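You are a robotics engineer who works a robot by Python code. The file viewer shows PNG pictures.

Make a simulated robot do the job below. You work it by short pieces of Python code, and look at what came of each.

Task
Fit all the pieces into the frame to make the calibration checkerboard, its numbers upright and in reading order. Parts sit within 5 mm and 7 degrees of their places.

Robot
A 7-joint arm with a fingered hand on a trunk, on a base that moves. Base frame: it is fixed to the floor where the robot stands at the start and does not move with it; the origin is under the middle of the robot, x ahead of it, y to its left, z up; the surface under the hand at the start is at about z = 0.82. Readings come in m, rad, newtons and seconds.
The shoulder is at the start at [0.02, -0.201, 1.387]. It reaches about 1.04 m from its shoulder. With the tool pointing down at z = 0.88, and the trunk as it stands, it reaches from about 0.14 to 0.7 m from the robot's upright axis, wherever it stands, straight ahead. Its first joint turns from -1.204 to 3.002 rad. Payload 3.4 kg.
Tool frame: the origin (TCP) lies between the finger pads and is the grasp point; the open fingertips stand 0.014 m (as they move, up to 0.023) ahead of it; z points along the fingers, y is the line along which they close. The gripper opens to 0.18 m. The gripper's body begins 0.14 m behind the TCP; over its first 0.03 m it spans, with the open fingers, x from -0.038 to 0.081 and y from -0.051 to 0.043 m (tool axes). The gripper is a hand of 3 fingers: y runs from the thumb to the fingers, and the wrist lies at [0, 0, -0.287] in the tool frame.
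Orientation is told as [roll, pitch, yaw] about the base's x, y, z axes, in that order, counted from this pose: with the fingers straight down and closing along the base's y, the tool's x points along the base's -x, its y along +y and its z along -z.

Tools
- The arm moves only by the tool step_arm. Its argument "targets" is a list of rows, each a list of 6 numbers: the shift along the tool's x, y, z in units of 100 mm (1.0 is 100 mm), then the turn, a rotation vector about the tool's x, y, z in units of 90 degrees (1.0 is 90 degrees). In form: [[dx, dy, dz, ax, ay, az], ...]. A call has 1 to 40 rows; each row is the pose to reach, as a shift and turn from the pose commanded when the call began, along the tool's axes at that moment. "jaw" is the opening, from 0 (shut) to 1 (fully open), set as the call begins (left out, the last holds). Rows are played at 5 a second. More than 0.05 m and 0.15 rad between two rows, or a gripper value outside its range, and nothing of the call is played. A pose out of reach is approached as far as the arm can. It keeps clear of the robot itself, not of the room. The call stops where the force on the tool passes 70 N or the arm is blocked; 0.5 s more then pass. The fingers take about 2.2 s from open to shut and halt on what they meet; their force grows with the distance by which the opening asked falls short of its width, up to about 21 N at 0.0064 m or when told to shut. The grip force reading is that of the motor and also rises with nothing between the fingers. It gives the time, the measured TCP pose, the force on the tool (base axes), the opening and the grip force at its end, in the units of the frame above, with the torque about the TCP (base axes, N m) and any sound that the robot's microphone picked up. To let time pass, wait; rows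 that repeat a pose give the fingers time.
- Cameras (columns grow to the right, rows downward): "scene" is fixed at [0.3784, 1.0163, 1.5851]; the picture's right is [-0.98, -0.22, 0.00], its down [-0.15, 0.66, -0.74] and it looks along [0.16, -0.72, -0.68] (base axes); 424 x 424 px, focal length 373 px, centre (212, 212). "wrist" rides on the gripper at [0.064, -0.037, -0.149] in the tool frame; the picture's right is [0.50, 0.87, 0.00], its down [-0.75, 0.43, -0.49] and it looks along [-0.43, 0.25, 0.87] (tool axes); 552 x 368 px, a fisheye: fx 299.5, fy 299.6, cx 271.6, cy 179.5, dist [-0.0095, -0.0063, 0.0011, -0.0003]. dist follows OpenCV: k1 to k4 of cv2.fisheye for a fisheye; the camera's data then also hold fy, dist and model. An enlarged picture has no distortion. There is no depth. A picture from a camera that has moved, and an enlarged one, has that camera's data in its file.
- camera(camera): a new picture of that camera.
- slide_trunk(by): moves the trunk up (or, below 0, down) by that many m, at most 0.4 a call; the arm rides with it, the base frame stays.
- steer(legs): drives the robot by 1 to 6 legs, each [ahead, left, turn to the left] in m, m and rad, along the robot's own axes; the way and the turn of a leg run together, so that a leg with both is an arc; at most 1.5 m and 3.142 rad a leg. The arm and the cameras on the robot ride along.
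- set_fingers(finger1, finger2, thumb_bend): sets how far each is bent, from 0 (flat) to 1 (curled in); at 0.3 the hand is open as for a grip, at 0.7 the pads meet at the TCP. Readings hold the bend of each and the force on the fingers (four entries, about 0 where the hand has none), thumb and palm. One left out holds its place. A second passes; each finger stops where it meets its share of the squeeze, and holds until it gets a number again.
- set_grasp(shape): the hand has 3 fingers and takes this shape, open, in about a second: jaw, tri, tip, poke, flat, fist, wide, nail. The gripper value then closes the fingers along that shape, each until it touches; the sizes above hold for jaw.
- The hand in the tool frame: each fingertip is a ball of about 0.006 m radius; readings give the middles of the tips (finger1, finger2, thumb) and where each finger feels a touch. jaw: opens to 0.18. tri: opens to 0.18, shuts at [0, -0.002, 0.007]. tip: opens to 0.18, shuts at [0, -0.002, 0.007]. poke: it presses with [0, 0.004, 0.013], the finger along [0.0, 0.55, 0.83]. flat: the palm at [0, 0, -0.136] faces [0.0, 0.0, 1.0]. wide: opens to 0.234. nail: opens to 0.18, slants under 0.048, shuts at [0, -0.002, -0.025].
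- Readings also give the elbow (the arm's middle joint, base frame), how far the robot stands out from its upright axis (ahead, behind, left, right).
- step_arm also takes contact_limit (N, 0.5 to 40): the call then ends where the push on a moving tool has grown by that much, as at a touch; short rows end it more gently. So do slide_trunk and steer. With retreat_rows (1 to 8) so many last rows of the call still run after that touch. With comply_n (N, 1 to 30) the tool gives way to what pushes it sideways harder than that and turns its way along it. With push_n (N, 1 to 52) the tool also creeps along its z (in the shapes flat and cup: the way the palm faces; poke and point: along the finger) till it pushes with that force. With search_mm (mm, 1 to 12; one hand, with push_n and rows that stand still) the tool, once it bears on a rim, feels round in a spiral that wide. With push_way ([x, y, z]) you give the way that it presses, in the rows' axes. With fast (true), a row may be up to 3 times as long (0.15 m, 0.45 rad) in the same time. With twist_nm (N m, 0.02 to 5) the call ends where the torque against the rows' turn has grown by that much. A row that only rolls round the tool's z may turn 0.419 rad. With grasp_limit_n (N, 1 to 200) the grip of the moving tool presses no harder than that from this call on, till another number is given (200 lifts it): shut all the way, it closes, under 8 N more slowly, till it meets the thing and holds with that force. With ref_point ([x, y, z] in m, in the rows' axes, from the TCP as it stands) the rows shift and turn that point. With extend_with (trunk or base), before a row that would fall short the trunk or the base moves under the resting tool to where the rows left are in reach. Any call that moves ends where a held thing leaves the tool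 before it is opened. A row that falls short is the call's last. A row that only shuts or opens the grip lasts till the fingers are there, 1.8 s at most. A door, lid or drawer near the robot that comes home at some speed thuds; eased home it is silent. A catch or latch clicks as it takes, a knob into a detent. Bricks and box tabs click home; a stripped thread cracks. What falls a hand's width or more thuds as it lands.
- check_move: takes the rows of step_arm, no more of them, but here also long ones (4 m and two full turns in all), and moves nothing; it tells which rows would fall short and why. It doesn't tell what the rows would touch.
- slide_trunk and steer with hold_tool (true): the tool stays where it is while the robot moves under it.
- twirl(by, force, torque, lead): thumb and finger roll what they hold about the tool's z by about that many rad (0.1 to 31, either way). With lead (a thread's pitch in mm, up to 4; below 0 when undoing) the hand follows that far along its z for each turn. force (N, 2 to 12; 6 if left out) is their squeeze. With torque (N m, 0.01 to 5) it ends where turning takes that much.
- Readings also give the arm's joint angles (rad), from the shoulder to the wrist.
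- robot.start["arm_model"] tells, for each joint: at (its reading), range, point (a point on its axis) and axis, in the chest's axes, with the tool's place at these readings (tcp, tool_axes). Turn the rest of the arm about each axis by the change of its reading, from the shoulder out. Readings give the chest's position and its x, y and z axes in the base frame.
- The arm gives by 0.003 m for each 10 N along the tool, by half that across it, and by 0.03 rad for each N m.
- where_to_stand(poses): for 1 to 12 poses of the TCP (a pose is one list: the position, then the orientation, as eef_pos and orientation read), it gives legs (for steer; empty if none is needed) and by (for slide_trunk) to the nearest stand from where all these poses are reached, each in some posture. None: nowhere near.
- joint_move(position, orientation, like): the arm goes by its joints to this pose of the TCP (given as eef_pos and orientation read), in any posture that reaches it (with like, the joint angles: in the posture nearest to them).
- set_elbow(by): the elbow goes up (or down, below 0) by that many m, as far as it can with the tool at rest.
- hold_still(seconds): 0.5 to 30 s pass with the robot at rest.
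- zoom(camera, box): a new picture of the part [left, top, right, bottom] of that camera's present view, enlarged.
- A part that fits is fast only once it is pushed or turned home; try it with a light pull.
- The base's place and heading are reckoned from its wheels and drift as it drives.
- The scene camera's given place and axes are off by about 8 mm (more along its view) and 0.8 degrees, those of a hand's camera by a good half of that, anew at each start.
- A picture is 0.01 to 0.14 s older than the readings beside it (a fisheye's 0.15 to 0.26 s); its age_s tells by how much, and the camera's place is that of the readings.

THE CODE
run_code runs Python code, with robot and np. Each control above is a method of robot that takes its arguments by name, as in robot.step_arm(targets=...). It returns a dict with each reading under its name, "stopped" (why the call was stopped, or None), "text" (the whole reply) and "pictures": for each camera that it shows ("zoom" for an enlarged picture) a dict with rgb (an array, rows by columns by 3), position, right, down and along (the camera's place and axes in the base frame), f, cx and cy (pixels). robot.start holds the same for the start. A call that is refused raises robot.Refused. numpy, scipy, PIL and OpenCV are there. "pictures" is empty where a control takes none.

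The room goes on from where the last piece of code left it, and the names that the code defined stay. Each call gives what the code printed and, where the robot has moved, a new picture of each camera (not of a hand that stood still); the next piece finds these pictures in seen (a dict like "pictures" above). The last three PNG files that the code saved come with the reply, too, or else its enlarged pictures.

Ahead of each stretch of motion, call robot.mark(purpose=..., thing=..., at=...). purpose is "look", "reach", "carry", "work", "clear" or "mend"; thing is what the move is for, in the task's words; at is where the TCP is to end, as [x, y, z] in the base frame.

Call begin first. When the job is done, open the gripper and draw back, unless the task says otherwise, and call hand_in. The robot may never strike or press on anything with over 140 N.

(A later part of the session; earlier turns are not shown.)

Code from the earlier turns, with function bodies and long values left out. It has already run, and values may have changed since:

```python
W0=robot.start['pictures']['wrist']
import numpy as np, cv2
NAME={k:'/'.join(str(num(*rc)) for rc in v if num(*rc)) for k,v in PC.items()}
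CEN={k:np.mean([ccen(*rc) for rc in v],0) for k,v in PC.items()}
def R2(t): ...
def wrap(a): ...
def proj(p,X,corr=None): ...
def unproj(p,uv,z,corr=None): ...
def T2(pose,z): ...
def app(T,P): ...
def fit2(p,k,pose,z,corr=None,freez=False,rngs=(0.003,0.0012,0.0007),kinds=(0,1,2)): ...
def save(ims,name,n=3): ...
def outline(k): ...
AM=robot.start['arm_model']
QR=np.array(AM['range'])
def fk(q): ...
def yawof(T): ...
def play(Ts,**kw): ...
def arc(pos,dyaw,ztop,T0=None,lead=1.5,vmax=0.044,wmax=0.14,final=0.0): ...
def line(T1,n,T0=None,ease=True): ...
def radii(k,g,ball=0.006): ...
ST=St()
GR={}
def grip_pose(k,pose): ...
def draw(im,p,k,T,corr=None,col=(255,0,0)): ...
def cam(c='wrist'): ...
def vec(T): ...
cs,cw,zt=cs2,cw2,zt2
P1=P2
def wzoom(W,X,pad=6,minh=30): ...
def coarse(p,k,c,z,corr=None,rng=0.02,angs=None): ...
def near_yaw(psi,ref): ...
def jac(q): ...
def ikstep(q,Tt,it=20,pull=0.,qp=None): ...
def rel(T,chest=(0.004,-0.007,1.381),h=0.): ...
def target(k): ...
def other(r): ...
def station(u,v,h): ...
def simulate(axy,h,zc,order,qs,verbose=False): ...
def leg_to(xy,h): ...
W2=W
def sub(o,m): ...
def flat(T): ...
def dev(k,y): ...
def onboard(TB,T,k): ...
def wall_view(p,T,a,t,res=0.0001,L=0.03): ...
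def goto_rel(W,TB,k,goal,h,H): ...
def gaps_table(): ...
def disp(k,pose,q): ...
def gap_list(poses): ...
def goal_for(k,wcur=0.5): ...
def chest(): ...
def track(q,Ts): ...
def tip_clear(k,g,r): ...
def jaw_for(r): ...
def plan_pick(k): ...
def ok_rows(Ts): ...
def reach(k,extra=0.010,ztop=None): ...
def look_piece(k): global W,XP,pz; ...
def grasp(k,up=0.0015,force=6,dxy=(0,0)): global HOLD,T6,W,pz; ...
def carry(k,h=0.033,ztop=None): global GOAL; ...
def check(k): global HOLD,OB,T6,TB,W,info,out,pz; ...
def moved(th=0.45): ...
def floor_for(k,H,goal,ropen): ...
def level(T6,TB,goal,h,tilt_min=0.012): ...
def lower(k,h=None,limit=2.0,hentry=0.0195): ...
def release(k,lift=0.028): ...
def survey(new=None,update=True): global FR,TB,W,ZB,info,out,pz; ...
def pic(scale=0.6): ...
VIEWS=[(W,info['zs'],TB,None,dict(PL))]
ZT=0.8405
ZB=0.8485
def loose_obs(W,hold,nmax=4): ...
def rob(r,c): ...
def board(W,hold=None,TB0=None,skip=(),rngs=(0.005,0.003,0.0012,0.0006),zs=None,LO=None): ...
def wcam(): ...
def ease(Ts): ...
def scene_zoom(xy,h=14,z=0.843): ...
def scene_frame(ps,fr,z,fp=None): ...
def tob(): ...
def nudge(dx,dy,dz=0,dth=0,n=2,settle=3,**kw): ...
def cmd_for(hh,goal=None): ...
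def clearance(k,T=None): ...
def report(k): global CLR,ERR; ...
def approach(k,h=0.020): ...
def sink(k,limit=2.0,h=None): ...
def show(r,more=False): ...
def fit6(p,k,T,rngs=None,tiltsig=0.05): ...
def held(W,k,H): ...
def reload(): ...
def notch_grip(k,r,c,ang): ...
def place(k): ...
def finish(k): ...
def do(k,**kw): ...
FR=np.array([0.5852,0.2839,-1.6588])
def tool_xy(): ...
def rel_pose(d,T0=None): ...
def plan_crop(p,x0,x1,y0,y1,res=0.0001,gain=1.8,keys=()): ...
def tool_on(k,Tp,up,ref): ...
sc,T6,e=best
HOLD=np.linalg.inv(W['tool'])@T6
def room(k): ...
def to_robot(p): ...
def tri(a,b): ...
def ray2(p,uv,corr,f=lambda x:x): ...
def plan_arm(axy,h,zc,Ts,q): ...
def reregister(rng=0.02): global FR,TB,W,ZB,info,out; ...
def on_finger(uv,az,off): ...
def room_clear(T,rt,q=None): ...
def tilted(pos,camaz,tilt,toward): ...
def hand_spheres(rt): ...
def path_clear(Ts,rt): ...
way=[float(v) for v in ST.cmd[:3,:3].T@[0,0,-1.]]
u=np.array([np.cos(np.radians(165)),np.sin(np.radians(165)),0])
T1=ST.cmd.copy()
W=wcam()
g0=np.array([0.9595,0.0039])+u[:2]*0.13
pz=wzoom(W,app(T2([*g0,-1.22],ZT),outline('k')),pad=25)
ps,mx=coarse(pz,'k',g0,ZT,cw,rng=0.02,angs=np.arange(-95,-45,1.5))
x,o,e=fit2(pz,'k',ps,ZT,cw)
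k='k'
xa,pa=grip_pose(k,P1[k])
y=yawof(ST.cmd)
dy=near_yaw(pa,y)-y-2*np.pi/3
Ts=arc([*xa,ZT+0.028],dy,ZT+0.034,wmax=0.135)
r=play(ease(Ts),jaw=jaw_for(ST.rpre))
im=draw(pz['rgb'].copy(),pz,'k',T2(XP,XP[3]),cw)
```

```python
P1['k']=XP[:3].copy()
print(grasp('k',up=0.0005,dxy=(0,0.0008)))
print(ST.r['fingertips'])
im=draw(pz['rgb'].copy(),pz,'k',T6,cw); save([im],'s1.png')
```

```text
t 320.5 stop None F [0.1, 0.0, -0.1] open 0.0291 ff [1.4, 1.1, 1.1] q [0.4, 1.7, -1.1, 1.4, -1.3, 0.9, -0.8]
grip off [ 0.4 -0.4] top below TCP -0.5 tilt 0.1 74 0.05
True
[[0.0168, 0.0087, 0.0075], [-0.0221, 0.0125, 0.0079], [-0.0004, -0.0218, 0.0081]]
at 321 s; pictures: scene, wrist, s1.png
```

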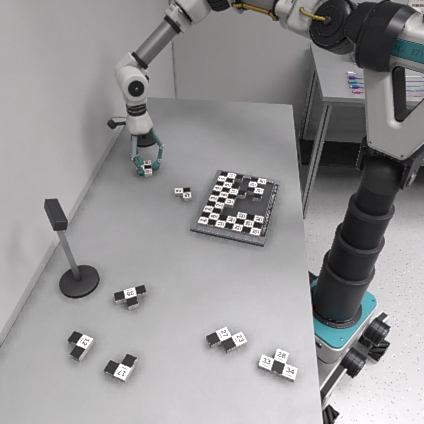

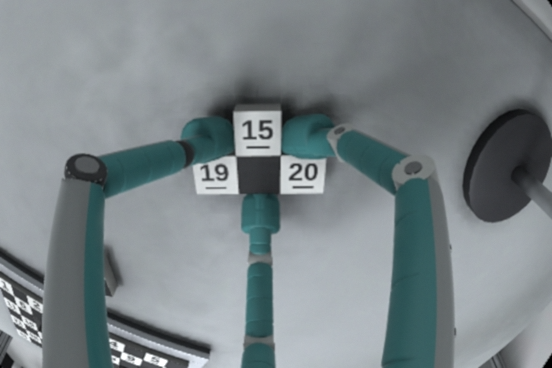

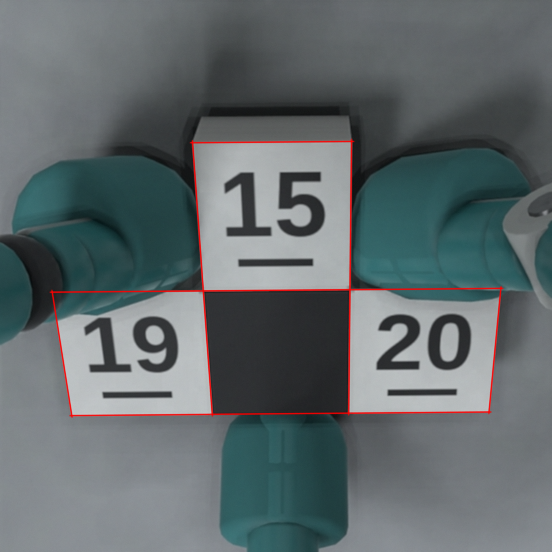

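```python
S=cam('scene'); im=cv2.resize(S['rgb'],None,fx=2,fy=2)
for h in(0.2,0.35): print(h,station(-0.15,0.12,h))
print('edge',unproj(S,np.array([[292.,105],[305,260],[321,420]]),0.823,cs).round(3))
def foot(xy,h,z,col):
    a=np.linspace(0,2*np.pi,40); P=np.c_[xy[0]+0.28*np.cos(a),xy[1]+0.28*np.sin(a),np.full(40,z)]
    cv2.polylines(im,[np.round(proj(S,P,cs)*2).astype(np.int32)],True,col,1,cv2.LINE_AA)
foot((0.11,0.167),0,0.1,(0,255,0)); foot((0.04,0.6),0,0.0,(255,0,0))
save([im],'s1.png')
print({a:b for a,b in ST.r.items() if a not in('pictures','text')})
import dis
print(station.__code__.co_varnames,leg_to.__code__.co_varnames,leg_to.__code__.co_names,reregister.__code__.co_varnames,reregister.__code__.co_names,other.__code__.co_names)
print(leg_to((0.04,0.6),0.25))
```

```text
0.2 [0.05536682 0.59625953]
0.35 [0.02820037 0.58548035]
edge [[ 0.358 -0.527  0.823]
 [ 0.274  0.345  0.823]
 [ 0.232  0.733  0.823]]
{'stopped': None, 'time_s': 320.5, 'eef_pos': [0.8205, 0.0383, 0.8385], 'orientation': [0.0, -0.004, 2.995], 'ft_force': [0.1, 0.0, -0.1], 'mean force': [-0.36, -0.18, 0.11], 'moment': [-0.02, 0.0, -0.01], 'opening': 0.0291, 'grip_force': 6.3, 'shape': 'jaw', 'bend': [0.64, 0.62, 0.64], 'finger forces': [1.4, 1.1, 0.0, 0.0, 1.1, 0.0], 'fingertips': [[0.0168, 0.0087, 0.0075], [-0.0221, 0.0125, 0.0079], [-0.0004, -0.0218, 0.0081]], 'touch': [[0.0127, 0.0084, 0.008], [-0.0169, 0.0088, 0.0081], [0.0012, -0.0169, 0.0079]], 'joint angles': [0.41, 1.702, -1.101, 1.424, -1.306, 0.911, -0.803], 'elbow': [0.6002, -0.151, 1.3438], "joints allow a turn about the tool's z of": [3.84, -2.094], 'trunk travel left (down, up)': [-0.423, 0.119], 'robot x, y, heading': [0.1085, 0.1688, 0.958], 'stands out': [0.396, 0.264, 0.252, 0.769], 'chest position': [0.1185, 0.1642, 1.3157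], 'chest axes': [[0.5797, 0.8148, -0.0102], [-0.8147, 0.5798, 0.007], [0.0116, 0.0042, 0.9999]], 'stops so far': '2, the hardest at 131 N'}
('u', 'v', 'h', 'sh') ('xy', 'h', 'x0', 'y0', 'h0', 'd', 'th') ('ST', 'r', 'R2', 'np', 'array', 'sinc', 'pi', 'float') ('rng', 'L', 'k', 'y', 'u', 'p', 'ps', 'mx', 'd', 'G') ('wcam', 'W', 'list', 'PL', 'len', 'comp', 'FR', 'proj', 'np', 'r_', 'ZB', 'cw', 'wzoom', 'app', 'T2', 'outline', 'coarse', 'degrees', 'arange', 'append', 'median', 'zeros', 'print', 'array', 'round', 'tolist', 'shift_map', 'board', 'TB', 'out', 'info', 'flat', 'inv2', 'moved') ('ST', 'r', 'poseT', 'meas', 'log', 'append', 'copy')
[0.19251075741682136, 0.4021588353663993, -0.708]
at 321 s; pictures: s1.png
```

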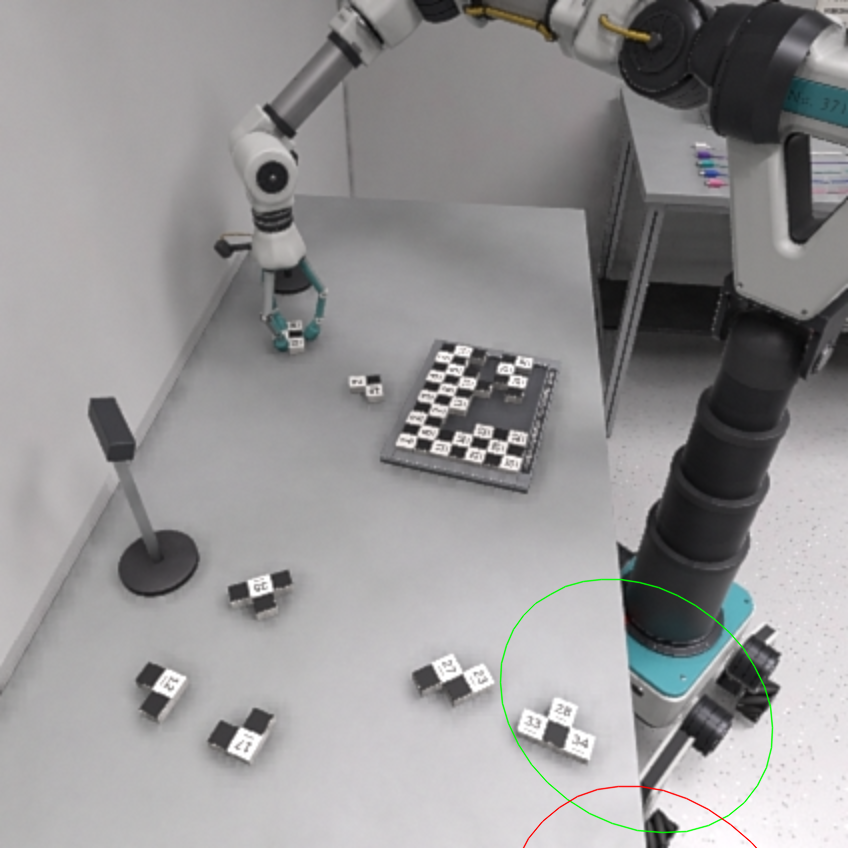

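```python
c=[]
Pq=np.array([[0.22,0.85,0.823],[0.21,1.0,0.823],[0.5,0.9,0.823],[0.5,1.1,0.823],[0.9,1.0,0.823],[0.9,1.3,0.823]])
for i,V in enumerate(VIEWS):
    p=V[0]; uv=proj(p,Pq,cw); ok=(uv[:,0]>3)&(uv[:,0]<549)&(uv[:,1]>3)&(uv[:,1]<365)
    if ok.any(): c.append((ok.sum(),i,ok.astype(int).tolist(),p['position'].round(2).tolist()))
c.sort(reverse=True); print(len(VIEWS),c[:12])
pics=[n for n,v in globals().items() if isinstance(v,dict) and 'rgb' in v]; print(pics)
for n in pics:
    p=globals()[n]
    if p.get('model')=='fisheye':
        uv=proj(p,Pq,cw); ok=(uv[:,0]>3)&(uv[:,0]<549)&(uv[:,1]>3)&(uv[:,1]<365); print(n,ok.astype(int),np.round(p['position'],2))
if c: save([VIEWS[a[1]][0]['rgb'] for a in c[:4]],'s1.png',2)
```

```text
71 [(np.int64(2), 64, [1, 1, 0, 0, 0, 0], [0.5, 0.08, 1.02]), (np.int64(2), 63, [1, 1, 0, 0, 0, 0], [0.5, 0.08, 1.0]), (np.int64(2), 62, [1, 1, 0, 0, 0, 0], [0.5, 0.08, 1.0]), (np.int64(2), 61, [1, 1, 0, 0, 0, 0], [0.5, 0.08, 1.02]), (np.int64(2), 60, [1, 1, 0, 0, 0, 0], [0.5, 0.08, 1.02]), (np.int64(2), 59, [1, 1, 0, 0, 0, 0], [0.5, 0.08, 1.03]), (np.int64(2), 26, [1, 1, 0, 0, 0, 0], [0.5, 0.21, 1.03]), (np.int64(1), 25, [1, 0, 0, 0, 0, 0], [0.5, 0.21, 1.01]), (np.int64(1), 24, [1, 0, 0, 0, 0, 0], [0.5, 0.21, 1.02]), (np.int64(1), 23, [1, 0, 0, 0, 0, 0], [0.5, 0.21, 1.02]), (np.int64(1), 22, [1, 0, 0, 0, 0, 0], [0.5, 0.2, 1.02]), (np.int64(1), 21, [1, 0, 0, 0, 0, 0], [0.5, 0.2, 1.02])]
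['p', 'S0', 'W0', 'D', 'F', 'H', 'big', 'W1', 'S1', 'SZ1', 'W', 'p_', 'W2', 'W3', 'pz', 'Wv', 'Wc', 'S', 'pb', 'Wp', 'Dz', 'Sc', 'Zc', 'Zd', 'Dz2', 'Wt']
p [0 0 0 0 0 0] [0.58 0.22 1.03]
W0 [0 0 1 1 1 1] [ 0.3  -0.35  1.29]
W1 [0 0 0 0 0 0] [ 0.31 -0.31  1.04]
W [0 0 0 0 0 0] [0.89 0.07 0.99]
W2 [0 0 1 1 1 1] [ 0.48 -0.01  1.2 ]
W3 [0 0 1 0 0 0] [0.55 0.07 1.07]
Wv [0 0 0 0 0 0] [0.5  0.24 1.  ]
Wc [0 0 0 0 0 0] [0.98 0.04 1.05]
Wp [0 0 1 1 1 1] [ 0.48 -0.01  1.2 ]
Wt [1 1 1 1 0 0] [ 0.06 -0.04 -0.15]
at 321 s; pictures: s1.png
```

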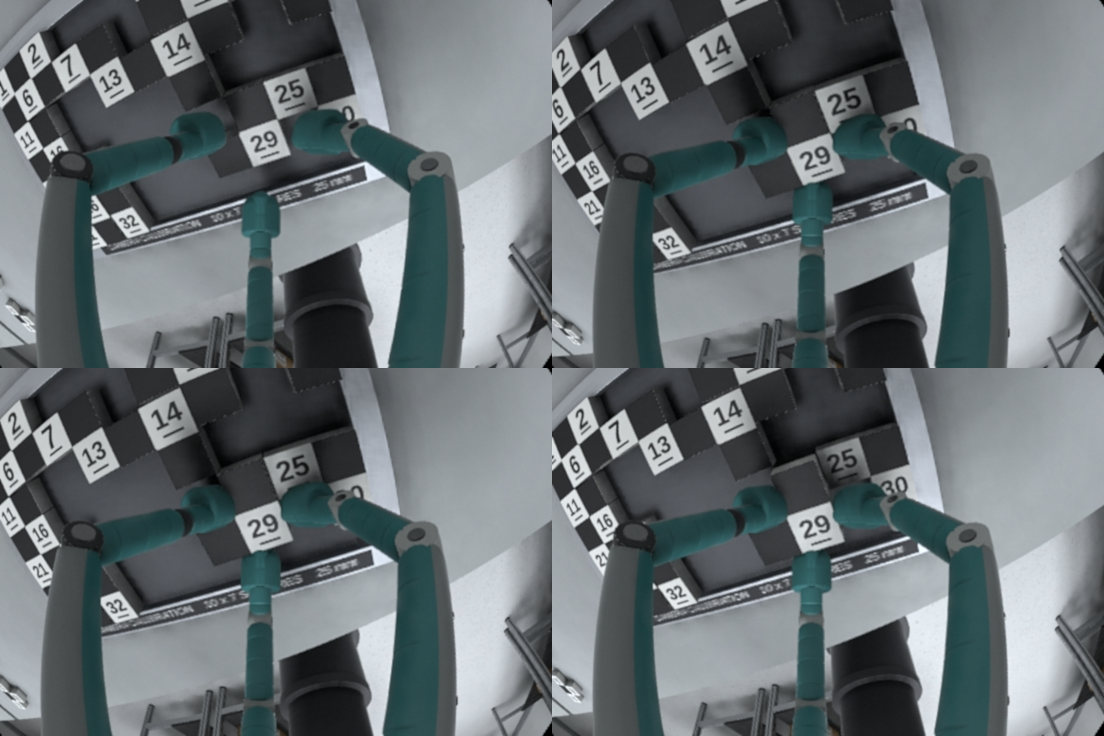

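```python
ims=[]
for p in (W0,W2,VIEWS[59][0]):
    im=cv2.resize(p['rgb'],None,fx=2,fy=2,interpolation=cv2.INTER_CUBIC)
    for yy in (0.6,0.8,1.0,1.2,1.4):
        P=np.c_[np.linspace(0.22,0.92,30),np.full(30,yy),np.full(30,0.823)]; uv=proj(p,P,cw)*2
        cv2.polylines(im,[np.round(uv).astype(np.int32)],False,(255,0,0),1,cv2.LINE_AA)
    ims.append(im)
save([ims[0]],'s1.png'); save([ims[1]],'s2.png'); save([ims[2]],'s3.png')
```

```text
at 321 s; pictures: s1.png, s2.png, s3.png
```

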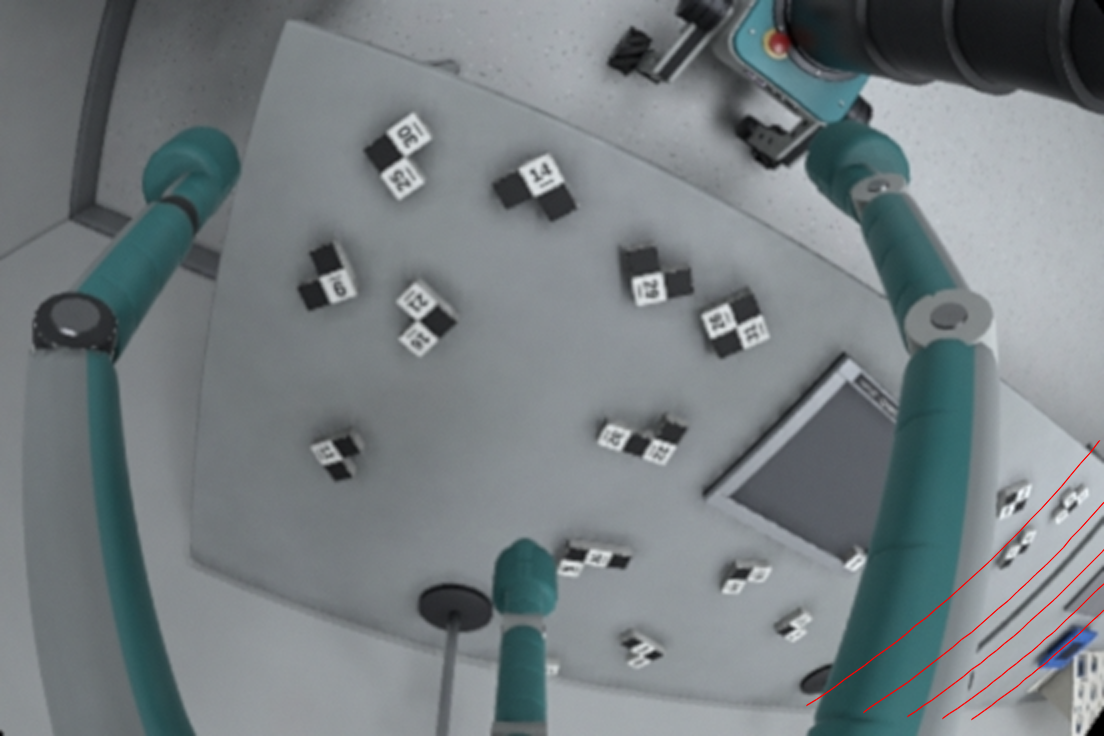

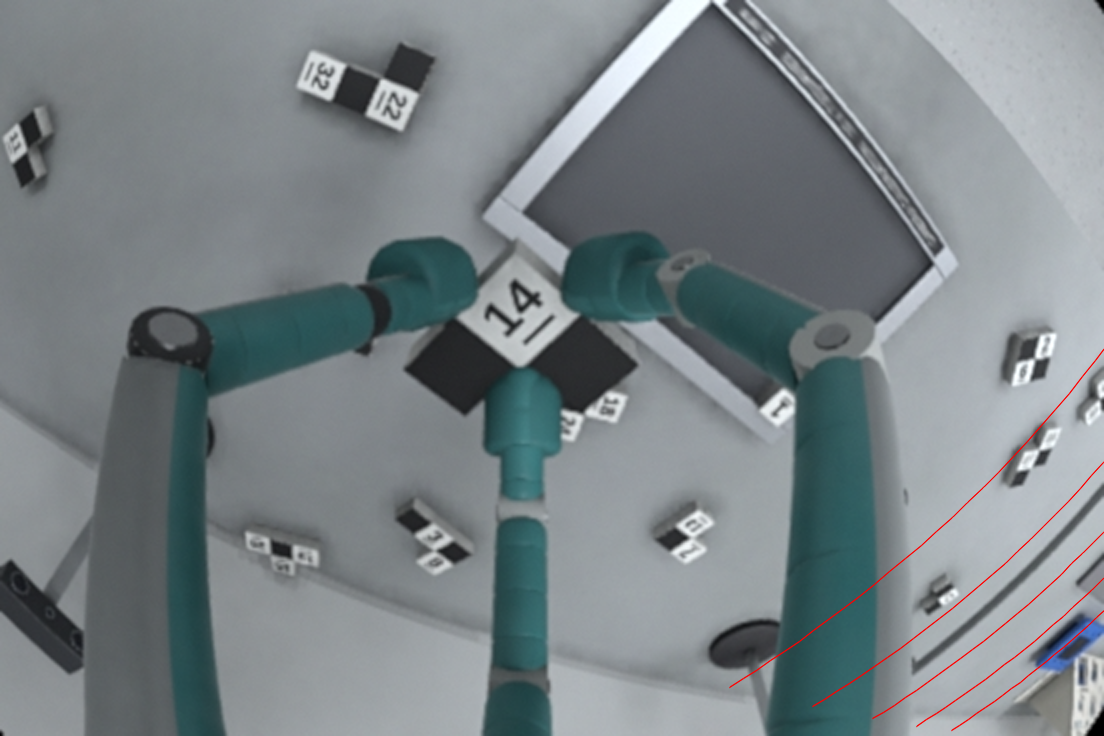

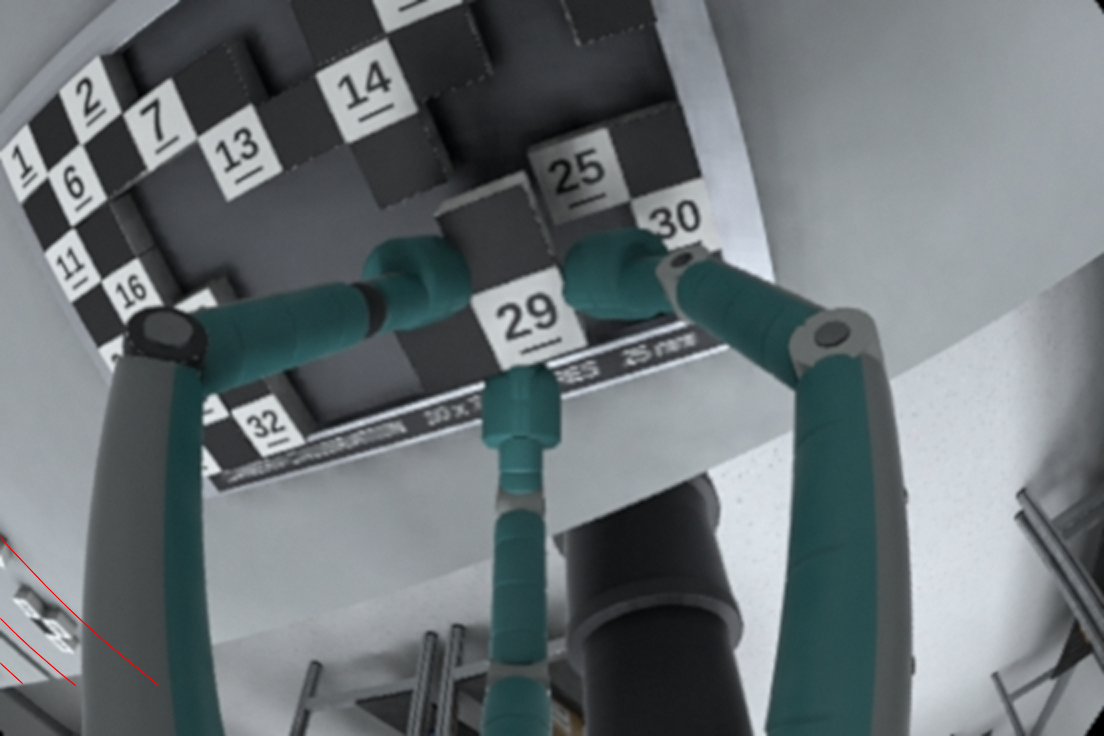

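```python
print('feet',unproj(W0,np.array([[225.,31],[546,224]]),0.02,cw).round(3))
print('end',unproj(W0,np.array([[490.,323],[520,288],[550,259]]),0.823,cw).round(3))
GR['d']=np.array([0.0104,0.0032,np.radians(137)])
def sim(base,h,zc,q0,T0,verbose=True):
    c=np.array([base[0]+0.01,base[1]-0.004,zc-0.006]); q=np.array(q0); T=T0
    def go(q,Ts):
        mg=[]
        for T_ in Ts[::2]+Ts[-1:]: q,e=ikstep(q,rel(T_,c,h),8); mg.append(np.minimum(q-QR[:,0],QR[:,1]-q)-(e>1e-3)*9)
        return q,np.min(mg,0)
    for k in 'iabdec':
        xa,pa=grip_pose(k,P1[k]); xb,pb=grip_pose(k,target(k)); y=yawof(T); d0=wrap(pb-pa); opts=[]
        for n in(0,-1,1,-2,2):
            dy=near_yaw(pa,y)-y+n*2*np.pi/3; A=arc([*xa,ZT+0.005],dy,ZT+0.055,T); q1,m1=go(q,A)
            for d in([d0] if abs(d0)<2.5 else [d0,d0-np.sign(d0)*2*np.pi]):
                B=arc([*xb,ZB+0.02],d,ZB+0.05,A[-1]); q2,m2=go(q1,B); m=np.minimum(m1,m2)
                opts.append((abs(dy)+abs(d)+(m[6]<0.2)*10,dy,d,m,q2,B[-1],q1))
        opts.sort(key=lambda a:a[0]); o=opts[0]
        print(k,'turn',round(np.degrees(o[1])),round(np.degrees(o[2])),'cam az',round(np.degrees(y+o[1])+210)%360,'m',o[3].round(2).tolist(),'q pick',o[6].round(1).tolist(),'q place',o[4].round(1).tolist(),'alt',[(round(np.degrees(y+a[1])+210)%360,round(a[0],1)) for a in opts[1:4]])
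        q=o[4]; T=o[5]
Td=T2(FR,ZB)@T2(np.r_[CEN['k'],0],0.033)@np.linalg.inv(HOLD); dy=wrap(yawof(Td)-yawof(ST.cmd)); print(Td[:3,3],np.degrees(dy))
A=arc([0.58,0.062,0.90],dy,0.90); q,m=track(np.array(ST.r['joint angles']),A); print(q.round(2),m.round(2))
base=np.array([0.005,0.48]); h=0.95
for s in np.linspace(0,1,12):
    b=np.array([0.1085,0.1688])*(1-s)+base*s; q,e=ikstep(q,rel(A[-1],np.array([b[0]+0.01,b[1]-0.004,1.31]),h),8)
print(q.round(2),e)
for T_ in line(Td,5,A[-1]): q,e=ikstep(q,rel(T_,np.array([base[0]+0.01,base[1]-0.004,1.31]),h),8)
print(q.round(2),e)
sim(base,h,1.316,q,Td)
```

```text
feet [[ 0.409 -0.487  0.02 ]
 [ 0.135  2.232  0.02 ]]
end [[0.657 0.906 0.823]
 [0.46  0.828 0.823]
 [0.3   0.846 0.823]]
[0.48247336 0.07202892 0.88284197] -27.98404330781413
[ 0.31  2.05 -1.12  2.25 -1.65  0.7   0.38] [1.46 0.52 1.43 0.27 1.22 1.06 2.18]
[ 0.88  2.27 -1.97  1.61 -0.94  0.7  -1.04] 7.05188906504921e-06
[ 0.86  2.38 -2.1   1.85 -1.04  0.52 -0.99] 9.960771528330613e-08
i turn 9 -113 cam az 3 m [1.52, 0.17, 0.47, 0.39, 1.82, 1.24, 1.95] q pick [0.8, 2.0, -1.9, 1.5, -0.9, 0.7, -1.0] q place [0.4, 2.2, -2.0, 2.1, -0.6, 0.1, 0.6] alt [(243, np.float64(3.9)), (123, np.float64(14.2)), (123, np.float64(16.0))]
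a turn -36 186 cam az 213 m [-0.11, -0.16, 0.6, 0.34, 1.67, 1.31, 1.33] q pick [-1.3, 2.7, -0.4, 1.2, 0.4, 0.7, 1.7] q place [0.4, 2.2, -1.7, 2.0, -1.2, 0.4, -1.2] alt [(333, np.float64(4.5)), (93, np.float64(6.6)), (213, np.float64(13.7))]
b turn -35 -85 cam az 4 m [-0.14, 0.22, 0.82, 0.4, 1.45, 1.1, 1.75] q pick [-1.3, 2.3, 0.5, 1.3, -1.0, 0.8, -0.0] q place [0.4, 2.2, -1.7, 2.1, -1.1, 0.2, 0.7] alt [(124, np.float64(3.0)), (244, np.float64(4.2)), (244, np.float64(15.0))]
d turn 44 138 cam az 324 m [0.17, -0.16, 0.82, 0.13, -0.11, 1.71, 1.67] q pick [-1.0, 2.7, -0.1, 2.0, -1.2, 0.2, 1.3] q place [-0.2, 2.2, -1.3, 2.3, -3.0, 0.1, -0.3] alt [(204, np.float64(3.7)), (84, np.float64(15.3)), (84, np.float64(15.8))]
e turn 36 97 cam az 137 m [0.14, -0.73, 1.24, -0.18, -1.2, 1.51, 1.4] q pick [-1.0, 3.2, 0.1, 2.2, -2.1, 0.1, -0.3] q place [-0.6, 2.2, -1.3, 2.5, -4.0, 0.5, -1.6] alt [(17, np.float64(3.2)), (257, np.float64(5.3)), (257, np.float64(14.4))]
c turn 7 -127 cam az 241 m [0.17, 0.03, 0.79, -0.0, -1.22, 1.52, 1.42] q pick [-1.0, 2.5, -0.1, 1.7, -3.9, -0.4, -1.1] q place [0.2, 2.2, -1.8, 2.2, -3.3, 0.0, -0.5] alt [(121, np.float64(4.2)), (1, np.float64(6.3)), (1, np.float64(14.4))]
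at 321 s; pictures: none, as the robot has not moved
```

```python
import time
print(QR.round(2).tolist())
def legclear(base,h):
    d=R2(-h)@(np.array([0.275,0.82])-base); q=np.abs(d)-[0.27,0.255]; return np.linalg.norm(np.maximum(q,0))+min(q.max(),0)-0.025
def go(q,Ts,c,h,step=2):
    mg=[]
    for T_ in Ts[::step]+Ts[-1:]: q,e=ikstep(q,rel(T_,c,h),5); mg.append(np.minimum(q-QR[:,0],QR[:,1]-q)-(e>2e-3)*9)
    return q,np.min(mg,0)
def sim2(sh,h,zc,q0,mode='hold',verbose=False):
    base=np.array(sh)-R2(h)@[0.02,-0.201]; c=np.array([*base,zc-0.006]); c0,h0=chest(); q=np.array(q0); M=[]
    Td=T2(FR,ZB)@T2(np.r_[CEN['k'],0],0.033)@np.linalg.inv(HOLD); dy=wrap(yawof(Td)-yawof(ST.cmd))
    if mode=='hold':
        A=arc([0.62,0.06,0.90],dy*.6,0.90); q,m=go(q,A,c0,h0); M.append(m)
        for s in np.linspace(0,1,8): q,m=go(q,A[-1:],c0*(1-s)+c*s,h0*(1-s)+h*s); M.append(m)
        T=A[-1]
    else:
        A=arc([*ST.cmd[:2,3],0.90],0,0.90); q,m=go(q,A,c0,h0); T=T2([c[0],c[1],h],c[2])@np.linalg.inv(T2([c0[0],c0[1],h0],c0[2]))@A[-1]
    q,m=go(q,arc(Td[:3,3],wrap(yawof(Td)-yawof(T)),0.9,T),c,h); M.append(m); T=Td
    if verbose: print('k',np.min(M,0).round(2),q.round(1))
    for k in 'iabdec':
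        xa,pa=grip_pose(k,P1[k]); xb,pb=grip_pose(k,target(k)); y=yawof(T); d0=wrap(pb-pa); opts=[]
        for n in(0,-1,1):
            dy=near_yaw(pa,y)-y+n*2*np.pi/3; A=arc([*xa,ZT+0.005],dy,ZT+0.055,T); q1,m1=go(q,A,c,h,3)
            for d in([d0] if abs(d0)<2.5 else [d0,d0-np.sign(d0)*2*np.pi]):
                B=arc([*xb,ZB+0.02],d,ZB+0.05,A[-1]); q2,m2=go(q1,B,c,h,3); m=np.minimum(m1,m2)
                opts.append((abs(dy)+abs(d)+(m.min()<0.15)*10,dy,d,m,q2,B[-1],q1))
        opts.sort(key=lambda a:a[0]); o=opts[0]; M.append(o[3])
        if verbose: print(k,'turn',round(np.degrees(o[1])),round(np.degrees(o[2])),'cam az',round(np.degrees(y+o[1])+210)%360,'m',o[3].round(2).tolist(),'q pick',o[6].round(1).tolist(),'q place',o[4].round(1).tolist())
        q=o[4]; T=o[5]
    return np.min(M,0),legclear(base,h),base
q0=ST.r['joint angles']; t0=time.time()
for sh,h,mode in [((0.18,0.38),1.3,'hold'),((0.18,0.38),1.5,'hold'),((0.18,0.38),0.6,'hold'),((0.18,0.38),0.6,'ride'),((0.18,0.38),0.95,'ride'),((0.16,0.33),0.3,'ride'),((0.113,0.41),0.25,'ride')]:
    m,lc,base=sim2(sh,h,1.316,q0,mode); print(sh,h,mode,m.round(2),round(lc,3),base.round(2),round(time.time()-t0,1))
```

```text
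[[-1.15, 2.97], [-0.4, 2.57], [-2.57, 2.57], [0.03, 2.51], [-2.86, 2.86], [-2.01, 2.01], [-3.0, 3.0]]
(0.18, 0.38) 1.3 hold [-7.73 -7.81 -7.6  -7.95 -8.03 -8.29 -9.61] 0.174 [-0.02  0.41] 1.8
(0.18, 0.38) 1.5 hold [-7.73 -7.81 -7.6  -7.95 -8.03 -8.29 -9.61] 0.171 [-0.02  0.37] 3.5
(0.18, 0.38) 0.6 hold [-7.73 -7.81 -7.95 -7.95 -8.07 -8.29 -9.61] 0.052 [0.05 0.53] 5.4
(0.18, 0.38) 0.6 ride [ 1.05 -0.66  0.8   0.29 -1.17 -0.05 -1.04] 0.052 [0.05 0.53] 7.3
(0.18, 0.38) 0.95 ride [ 0.93 -0.57  1.27  0.3  -1.21 -0.04 -1.06] 0.138 [0.   0.48] 9.2
(0.16, 0.33) 0.3 ride [-7.8  -8.22 -8.73 -8.2  -8.16 -8.36 -9.8 ] -0.02 [0.08 0.52] 11.0
(0.113, 0.41) 0.25 ride [ -7.8   -8.16  -8.75  -8.43  -8.08  -8.24 -10.05] -0.017 [0.04 0.6 ] 12.9
at 321 s; pictures: none, as the robot has not moved
```

```python
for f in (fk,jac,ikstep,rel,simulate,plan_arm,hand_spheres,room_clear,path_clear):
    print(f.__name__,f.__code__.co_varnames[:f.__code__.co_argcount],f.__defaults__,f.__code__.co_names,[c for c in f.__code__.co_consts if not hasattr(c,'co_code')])
am=robot.start['arm_model']; print(am)
print(robot.start['joint angles'])
```

```text
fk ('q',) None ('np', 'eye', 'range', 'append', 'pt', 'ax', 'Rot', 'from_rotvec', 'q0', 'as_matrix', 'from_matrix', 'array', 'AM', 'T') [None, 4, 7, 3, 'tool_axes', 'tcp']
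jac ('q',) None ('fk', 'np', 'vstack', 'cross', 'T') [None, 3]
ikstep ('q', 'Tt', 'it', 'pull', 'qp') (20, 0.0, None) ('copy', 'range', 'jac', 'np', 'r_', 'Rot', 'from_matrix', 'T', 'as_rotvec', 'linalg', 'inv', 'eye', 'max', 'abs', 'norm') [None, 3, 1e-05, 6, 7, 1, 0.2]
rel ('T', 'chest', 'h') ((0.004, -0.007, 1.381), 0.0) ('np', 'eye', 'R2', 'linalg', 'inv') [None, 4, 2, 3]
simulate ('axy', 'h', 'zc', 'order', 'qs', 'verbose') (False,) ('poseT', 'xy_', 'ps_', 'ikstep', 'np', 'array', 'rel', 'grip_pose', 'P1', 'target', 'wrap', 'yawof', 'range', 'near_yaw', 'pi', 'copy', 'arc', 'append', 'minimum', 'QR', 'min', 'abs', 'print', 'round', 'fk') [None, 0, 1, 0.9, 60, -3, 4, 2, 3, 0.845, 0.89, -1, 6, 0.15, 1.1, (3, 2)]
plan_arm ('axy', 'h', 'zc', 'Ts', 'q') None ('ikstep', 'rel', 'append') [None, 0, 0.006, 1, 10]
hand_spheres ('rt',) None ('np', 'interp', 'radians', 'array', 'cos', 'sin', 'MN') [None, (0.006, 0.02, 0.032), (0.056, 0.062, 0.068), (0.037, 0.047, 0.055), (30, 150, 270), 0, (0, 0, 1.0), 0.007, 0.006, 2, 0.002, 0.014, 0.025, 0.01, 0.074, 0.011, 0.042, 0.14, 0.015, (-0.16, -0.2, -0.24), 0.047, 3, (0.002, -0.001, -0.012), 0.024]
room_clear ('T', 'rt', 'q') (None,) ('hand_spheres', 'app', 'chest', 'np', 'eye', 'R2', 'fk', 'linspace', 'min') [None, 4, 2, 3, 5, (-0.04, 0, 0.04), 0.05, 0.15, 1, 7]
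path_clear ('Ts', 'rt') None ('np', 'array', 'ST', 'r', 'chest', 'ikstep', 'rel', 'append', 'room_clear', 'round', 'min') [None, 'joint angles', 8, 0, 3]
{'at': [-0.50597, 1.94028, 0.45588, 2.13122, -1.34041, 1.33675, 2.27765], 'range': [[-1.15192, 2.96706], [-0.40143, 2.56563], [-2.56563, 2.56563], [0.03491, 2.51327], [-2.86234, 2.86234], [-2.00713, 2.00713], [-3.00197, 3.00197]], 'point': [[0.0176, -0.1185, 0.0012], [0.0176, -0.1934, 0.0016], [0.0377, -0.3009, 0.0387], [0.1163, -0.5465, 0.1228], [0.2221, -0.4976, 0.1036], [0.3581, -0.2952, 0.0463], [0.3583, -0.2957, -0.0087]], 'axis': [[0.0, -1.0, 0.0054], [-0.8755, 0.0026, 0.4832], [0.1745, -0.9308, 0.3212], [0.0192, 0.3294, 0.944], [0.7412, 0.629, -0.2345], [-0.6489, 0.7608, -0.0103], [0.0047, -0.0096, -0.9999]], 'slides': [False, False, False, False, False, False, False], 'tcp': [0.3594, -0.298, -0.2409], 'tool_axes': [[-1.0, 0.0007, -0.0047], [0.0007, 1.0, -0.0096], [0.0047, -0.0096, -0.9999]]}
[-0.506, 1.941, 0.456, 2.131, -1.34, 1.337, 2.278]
at 321 s; pictures: none, as the robot has not moved
```

```python
q0=np.array(AM['at']); qn=np.array(ST.r['joint angles'])
cc,hh=chest(); print(ikstep(qn,rel(ST.cmd,cc,hh),10)[0].round(2),qn)
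t0=time.time()
for sh,h,mode in [((0.18,0.38),1.3,'hold'),((0.18,0.38),1.5,'hold'),((0.18,0.38),1.1,'hold'),((0.18,0.38),0.6,'hold'),((0.18,0.38),0.6,'ride'),((0.18,0.38),0.95,'ride'),((0.18,0.38),1.2,'ride'),((0.16,0.33),0.3,'ride'),((0.113,0.41),0.25,'ride')]:
    m,lc,base=sim2(sh,h,1.316,qn,mode); print(sh,h,mode,m.round(2),round(lc,3),base.round(2),round(time.time()-t0,1))
```

```text
[ 0.41  1.7  -1.11  1.41 -1.29  0.92 -0.82] [ 0.41   1.702 -1.101  1.424 -1.306  0.911 -0.803]
(0.18, 0.38) 1.3 hold [-8.4  -8.68 -8.22 -9.24 -7.17 -8.1  -8.58] 0.174 [-0.02  0.41] 2.0
(0.18, 0.38) 1.5 hold [-7.85 -8.6  -7.83 -9.22 -7.15 -7.98 -8.38] 0.171 [-0.02  0.37] 4.0
(0.18, 0.38) 1.1 hold [-8.67 -8.75 -7.9  -9.21 -7.03 -7.69 -8.59] 0.16 [-0.01  0.45] 5.9
(0.18, 0.38) 0.6 hold [ -9.5  -10.51  -7.32  -9.29  -8.48  -8.41  -6.9 ] 0.052 [0.05 0.53] 7.7
(0.18, 0.38) 0.6 ride [ -9.51 -10.52  -7.33  -9.29  -8.47  -8.42  -6.91] 0.052 [0.05 0.53] 9.8
(0.18, 0.38) 0.95 ride [ -9.48  -8.51  -7.42  -9.29  -7.27  -8.81 -10.64] 0.138 [0.   0.48] 12.0
(0.18, 0.38) 1.2 ride [-8.63 -8.72 -8.07 -9.24 -7.39 -7.84 -8.58] 0.17 [-0.01  0.43] 13.9
(0.16, 0.33) 0.3 ride [-7.22 -8.22 -7.6  -8.81 -7.94 -8.06 -9.93] -0.02 [0.08 0.52] 15.8
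(0.113, 0.41) 0.25 ride [ -7.45  -8.3   -7.44  -8.77  -7.97  -8.25 -10.28] -0.017 [0.04 0.6 ] 17.7
at 321 s; pictures: none, as the robot has not moved
```

```python
def go(q,Ts,c,h,step=2):
    mg=[]
    for T_ in Ts[::step]+Ts[-1:]:
        for rep in range(4):
            q,e=ikstep(q,rel(T_,c,h),4)
            if e<1e-3: break
        mg.append(np.minimum(q-QR[:,0],QR[:,1]-q)-(e>2e-3)*9)
    return q,np.min(mg,0)
for sh,h,mode in [((0.18,0.38),1.3,'hold'),((0.18,0.38),1.5,'hold'),((0.113,0.41),0.25,'ride')]:
    m,lc,base=sim2(sh,h,1.316,qn,mode,True); print(sh,h,mode,m.round(2),round(lc,3),base.round(2))
```

```text
k [ 1.49 -0.07  0.19  0.38  1.33  1.06  1.7 ] [ 1.   2.6 -2.4  1.8 -0.9  0.5 -1.1]
i turn 9 -113 cam az 3 m [1.75, -0.06, 0.15, 0.37, 1.92, 1.31, 1.88] q pick [1.1, 2.2, -2.3, 1.4, -0.8, 0.7, -1.1] q place [0.7, 2.4, -2.4, 2.1, -0.3, 0.1, 0.3]
a turn -36 -174 cam az 213 m [-0.09, 0.06, 0.17, 0.14, 1.44, 1.26, 0.15] q pick [-1.2, 2.5, -0.6, 1.2, 0.6, 0.7, 1.5] q place [0.7, 2.4, -2.1, 2.3, 1.1, -0.3, 2.8]
b turn -35 -85 cam az 4 m [1.64, 0.11, 0.36, 0.08, 1.37, 0.64, -1.9] q pick [0.7, 1.3, -1.0, 1.6, 1.4, -1.3, 3.6] q place [0.8, 2.4, -2.2, 2.4, 1.0, -0.3, 4.9]
d turn 44 138 cam az 324 m [1.61, 0.12, 0.17, -0.13, 1.67, 0.84, -2.02] q pick [0.7, 1.6, -1.3, 2.4, 1.1, -1.1, 4.9] q place [0.6, 2.4, -2.4, 2.3, 0.0, -0.1, 2.6]
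e turn 36 97 cam az 137 m [0.08, 0.06, 0.13, -0.24, 1.83, 0.87, 0.31] q pick [-1.1, 2.0, 0.2, 2.5, 0.9, -0.9, 2.5] q place [0.7, 2.4, -2.4, 2.1, -0.9, 0.1, 1.2]
c turn 7 -127 cam az 241 m [0.6, -0.01, -0.07, 0.28, 1.95, 1.42, 0.8] q pick [-0.6, 2.0, -0.6, 1.5, -0.6, 0.6, 1.6] q place [0.8, 2.5, -2.6, 2.2, -0.0, 0.0, 2.2]
(0.18, 0.38) 1.3 hold [-0.09 -0.07 -0.07 -0.24  1.33  0.64 -2.02] 0.174 [-0.02  0.41]
k [ 1.49 -0.24  0.08  0.38  1.33  1.06  1.71] [ 1.   2.8 -2.5  1.8 -1.   0.5 -1. ]
i turn 9 -113 cam az 3 m [1.79, -0.24, -0.04, 0.37, 1.91, 1.31, 1.9] q pick [1.2, 2.4, -2.4, 1.4, -0.8, 0.7, -1.1] q place [0.8, 2.5, -2.6, 2.1, -0.3, 0.1, 0.3]
a turn -36 -174 cam az 213 m [-0.0, 0.02, -0.02, 0.14, 1.41, 1.27, 0.18] q pick [-1.2, 2.2, -0.7, 1.2, 0.5, 0.7, 1.6] q place [0.8, 2.5, -2.3, 2.3, 1.1, -0.3, 2.8]
b turn -35 -85 cam az 4 m [1.87, -0.06, 0.21, 0.08, 1.3, 0.83, -1.83] q pick [0.8, 1.5, -1.3, 1.6, 1.5, -1.1, 3.6] q place [0.9, 2.6, -2.4, 2.4, 1.1, -0.4, 4.8]
d turn 44 138 cam az 324 m [1.76, -0.06, -0.03, -0.13, 1.66, 0.94, -2.03] q pick [0.9, 1.7, -1.6, 2.4, 1.1, -1.0, 5.0] q place [0.8, 2.5, -2.6, 2.3, 0.0, -0.1, 2.6]
e turn 36 97 cam az 137 m [1.05, -0.1, -0.01, -0.22, 1.79, 0.77, 0.29] q pick [-0.1, 1.5, -0.6, 2.5, 1.0, -1.2, 2.2] q place [0.8, 2.6, -2.6, 2.1, -1.1, 0.1, 1.3]
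c turn 7 -127 cam az 241 m [1.25, -0.15, -0.22, 0.31, 1.79, 1.36, 0.64] q pick [0.1, 1.9, -1.2, 1.4, -0.8, 0.6, 1.7] q place [0.9, 2.7, -2.8, 2.1, -0.2, 0.1, 2.4]
(0.18, 0.38) 1.5 hold [-0.   -0.24 -0.22 -0.22  1.3   0.77 -2.03] 0.171 [-0.02  0.37]
k [1.59 0.74 1.46 0.95 1.57 1.02 2.04] [ 0.4  1.8 -1.1  1.6 -1.3  0.9 -1. ]
i turn 9 -113 cam az 3 m [1.43, 0.73, 1.46, 0.74, 1.06, 0.54, 1.88] q pick [0.7, 1.2, -0.7, 1.0, -1.8, 1.4, -1.1] q place [0.3, 1.8, -1.0, 1.8, -1.4, 0.9, 1.1]
a turn -36 186 cam az 213 m [1.44, 0.58, 1.6, 0.6, 0.45, 0.22, 0.94] q pick [1.1, 0.2, -0.7, 0.6, -2.4, 1.6, 2.0] q place [0.5, 1.6, -0.9, 1.7, -1.6, 1.2, -1.3]
b turn -35 -85 cam az 4 m [1.16, 0.69, 1.61, 0.66, 0.62, 0.2, 1.7] q pick [1.0, 0.3, -1.0, 1.1, -2.2, 1.7, -0.3] q place [0.0, 1.7, -0.6, 1.8, -1.5, 1.0, 0.7]
d turn 44 138 cam az 324 m [1.17, 0.72, 1.6, 0.37, 0.57, 0.04, 0.55] q pick [0.6, 0.6, -0.8, 2.0, -2.3, 1.9, 0.8] q place [0.3, 1.8, -1.0, 1.9, -1.5, 0.9, -2.4]
e turn 36 97 cam az 137 m [1.44, 0.65, 1.42, 0.16, 0.55, 0.02, -1.86] q pick [0.6, 0.5, -1.0, 2.2, -2.3, 1.9, -2.0] q place [0.4, 1.9, -1.1, 1.9, -1.5, 0.8, -4.8]
c turn 7 -127 cam az 241 m [1.19, 0.53, 1.42, 0.59, 0.68, 0.26, -1.85] q pick [0.9, 0.6, -0.8, 1.2, -2.2, 1.6, -4.6] q place [0.1, 2.0, -1.1, 1.8, -1.1, 0.6, -3.1]
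(0.113, 0.41) 0.25 ride [ 1.16  0.53  1.42  0.16  0.45  0.02 -1.86] -0.017 [0.04 0.6 ]
at 321 s; pictures: none, as the robot has not moved
```

```python
def sim2(sh,h,zc,qs,mode='ride',verbose=False):
    base=np.array(sh)-R2(h)@[0.02,-0.201]; c=np.array([*base,zc-0.006]); c0,h0=chest(); q=np.array(qs); M=[]
    Td=T2(FR,ZB)@T2(np.r_[CEN['k'],0],0.033)@np.linalg.inv(HOLD); dy=wrap(yawof(Td)-yawof(ST.cmd))
    A=arc([*ST.cmd[:2,3],0.90],0,0.90); q,m=go(q,A,c0,h0); T=T2([c[0],c[1],h],c[2])@np.linalg.inv(T2([c0[0],c0[1],h0],c0[2]))@A[-1]
    if verbose: print('hand after drive',T[:3,3].round(3))
    q,m=go(q,arc(Td[:3,3],wrap(yawof(Td)-yawof(T)),0.9,T),c,h); M.append(m); T=Td
    if verbose: print('k',np.min(M,0).round(2),q.round(1))
    for k in 'iabdec':
        xa,pa=grip_pose(k,P1[k]); xb,pb=grip_pose(k,target(k)); y=yawof(T); d0=wrap(pb-pa); opts=[]
        for n in(0,-1,1):
            dy=near_yaw(pa,y)-y+n*2*np.pi/3; A=arc([*xa,ZT+0.005],dy,ZT+0.055,T); q1,m1=go(q,A,c,h,3)
            for d in([d0] if abs(d0)<2.5 else [d0,d0-np.sign(d0)*2*np.pi]):
                B=arc([*xb,ZB+0.02],d,ZB+0.05,A[-1]); q2,m2=go(q1,B,c,h,3); m=np.minimum(m1,m2)
                opts.append((abs(dy)+abs(d)+(m[6]<0.15)*10,dy,d,m,q2,B[-1],q1))
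        opts.sort(key=lambda a:a[0]); o=opts[0]; M.append(o[3])
        if verbose: print(k,'turn',round(np.degrees(o[1])),round(np.degrees(o[2])),'cam az',round(np.degrees(y+o[1])+210)%360,'m',o[3].round(2).tolist(),'q pick',o[6].round(1).tolist(),'q place',o[4].round(1).tolist())
        q=o[4]; T=o[5]
    return np.min(M,0),legclear(base,h),base
for sh in [(0.13,0.38),(0.15,0.35),(0.11,0.42)]:
  for h in (0.45,0.6,0.75):
    m,lc,base=sim2(sh,h,1.316,qn); print(sh,h,m.round(2),round(lc,3),base.round(2))
```

```text
(0.13, 0.38) 0.45 [ 0.31  0.46  1.19  0.14  0.38 -0.06  0.28] 0.047 [0.02 0.55]
(0.13, 0.38) 0.6 [-0.35 -0.19  0.98  0.14  0.45 -0.04  0.23] 0.093 [0.   0.53]
(0.13, 0.38) 0.75 [-0.28 -0.19  0.77  0.15  0.57  0.07  0.22] 0.131 [-0.02  0.51]
(0.15, 0.35) 0.45 [ 0.29  0.45  1.21  0.11  0.4  -0.09  0.47] 0.042 [0.04 0.52]
(0.15, 0.35) 0.6 [-0.35 -0.22  0.94  0.12  0.4  -0.11  0.39] 0.094 [0.02 0.5 ]
(0.15, 0.35) 0.75 [-0.27 -0.24  0.71  0.12  0.49 -0.02  0.37] 0.137 [-0.    0.48]
(0.11, 0.42) 0.45 [ 0.27  0.48  1.16  0.17  0.36  0.05 -1.98] 0.048 [0.   0.59]
(0.11, 0.42) 0.6 [-0.36 -0.14  0.84  0.18  0.49  0.1  -2.02] 0.087 [-0.02  0.57]
(0.11, 0.42) 0.75 [-0.3  -0.11  0.72  0.18  0.54  0.18 -1.91] 0.118 [-0.04  0.55]
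at 321 s; pictures: none, as the robot has not moved
```

```python
print(unproj(VIEWS[59][0],np.array([[315,662],[430,634],[456,626],[1022,495],[997,675]])/2.,0.0,cw).round(2))
m,lc,base=sim2((0.122,0.39),0.5,1.316,qn,verbose=True); print(m.round(2),lc,base)
m,lc,base=sim2((0.122,0.39),0.5,1.36,qn,verbose=False); print(m.round(2),lc,base)
L=leg_to(base,0.5); print(L)
x0,y0,h0=ST.r['robot x, y, heading']; p=np.array([x0,y0]); hh=h0; relT=np.linalg.inv(T2([x0,y0,h0],0))@ST.cmd
for i in range(10):
    p=p+R2(hh+L[2]/20)@np.array(L[:2])/10; hh+=L[2]/10; Tn=T2([*p,hh],0)@relT; Tn[2,3]=0.9
    print(p.round(3),round(hh,2),round(legclear(p,hh),3),Tn[:2,3].round(3),np.round(room_clear(Tn,0.025),3))
```

```text
[[-0.82  1.56  0.  ]
 [-0.77  1.04  0.  ]
 [-0.76  0.94  0.  ]
 [-1.14 -0.86  0.  ]
 [-2.76 -1.03  0.  ]]
hand after drive [0.585 0.137 0.9  ]
k [1.59 0.55 1.12 0.86 1.62 1.03 2.  ] [ 0.5  2.  -1.4  1.6 -1.1  0.7 -1. ]
i turn 9 -113 cam az 3 m [1.34, 0.51, 1.13, 0.67, 1.44, 0.85, 1.92] q pick [0.4, 1.5, -0.9, 1.1, -1.4, 1.1, -1.0] q place [0.2, 2.0, -1.2, 1.8, -1.2, 0.6, 1.1]
a turn -36 186 cam az 213 m [-0.44, -0.21, 1.34, 0.58, 1.01, 0.52, 0.9] q pick [-1.6, 2.8, 0.6, 0.6, -0.7, 1.1, 2.1] q place [-0.9, 1.2, 0.7, 1.8, -1.9, 1.4, -1.3]
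b turn -35 -85 cam az 4 m [-0.31, -0.17, 1.6, 0.62, 1.02, 0.55, 1.71] q pick [-1.5, 2.7, 0.7, 1.1, -1.0, 0.9, -0.2] q place [0.0, 2.0, -1.0, 1.8, -1.2, 0.6, 0.7]
d turn 44 138 cam az 324 m [-0.1, 0.04, 1.38, 0.36, 1.2, 1.04, 0.56] q pick [-1.3, 2.5, 0.6, 1.9, -1.5, 0.8, 1.2] q place [0.2, 2.0, -1.2, 1.9, -1.3, 0.5, -2.4]
e turn -84 97 cam az 17 m [0.97, 0.41, 1.25, 0.15, 0.42, -0.1, 0.2] q pick [0.3, 0.5, -0.6, 2.2, -2.4, 2.0, 0.0] q place [0.2, 2.1, -1.3, 2.0, -1.2, 0.5, -2.8]
c turn 7 -127 cam az 121 m [0.29, 0.47, 1.25, 0.53, 0.59, 0.2, 0.21] q pick [0.7, 0.7, -0.5, 1.2, -2.3, 1.7, -2.5] q place [-0.9, 0.6, 1.1, 1.8, -2.1, 1.7, -1.0]
[-0.44 -0.21  1.12  0.15  0.42 -0.1   0.2 ] 0.06542311356903427 [0.00808382 0.55680558]
[-0.33  0.02  1.06  0.2   0.3  -0.03  0.22] 0.06542311356903427 [0.00808382 0.55680558]
[0.18517964626600286, 0.35941318174641224, -0.45799999999999996]
[0.091 0.205] 0.91 0.304 [0.796 0.042] [0.094 0.105]
[0.074 0.242] 0.87 0.275 [0.772 0.047] [0.117 0.123]
[0.06 0.28] 0.82 0.247 [0.747 0.053] [0.14  0.144]
[0.047 0.318] 0.77 0.219 [0.724 0.06 ] [0.163 0.161]
[0.036 0.357] 0.73 0.192 [0.7   0.068] [0.186 0.178]
[0.027 0.396] 0.68 0.165 [0.677 0.078] [0.208 0.196]
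[0.019 0.436] 0.64 0.139 [0.654 0.088] [0.23  0.216]
[0.014 0.476] 0.59 0.114 [0.632 0.099] [0.252 0.237]
[0.01  0.516] 0.55 0.089 [0.61  0.112] [0.273 0.259]
[0.008 0.557] 0.5 0.065 [0.589 0.125] [0.293 0.281]
at 321 s; pictures: none, as the robot has not moved
```

```python
T1=ST.cmd.copy(); T1[2,3]=0.895; Ts=line(T1,4); ok_rows(Ts)
xb,pb=grip_pose('k',target('k'))
robot.mark(purpose='carry',thing='piece '+NAME['k'],at=[*map(float,xb),0.862])
r=play(Ts); show(r)
W=wcam(); T6,o,e,pz=held(W,'k',HOLD); H2=np.linalg.inv(W['tool'])@T6; print((vec(np.linalg.inv(HOLD)@H2)*1e3).round(1),len(o['P']),e); pic()
```

```text
t 321.9 stop None F [0.3, -0.3, 0.3] open 0.0293 ff [5.3, 5.3, 4.9] q [0.5, 1.8, -1.1, 1.5, -1.3, 1.0, -0.8]
[ 0.1  0.2  0.5 13.7 10.  -6.3] 72 0.07801863509612693
at 322 s; pictures: scene, wrist, s1.png
```

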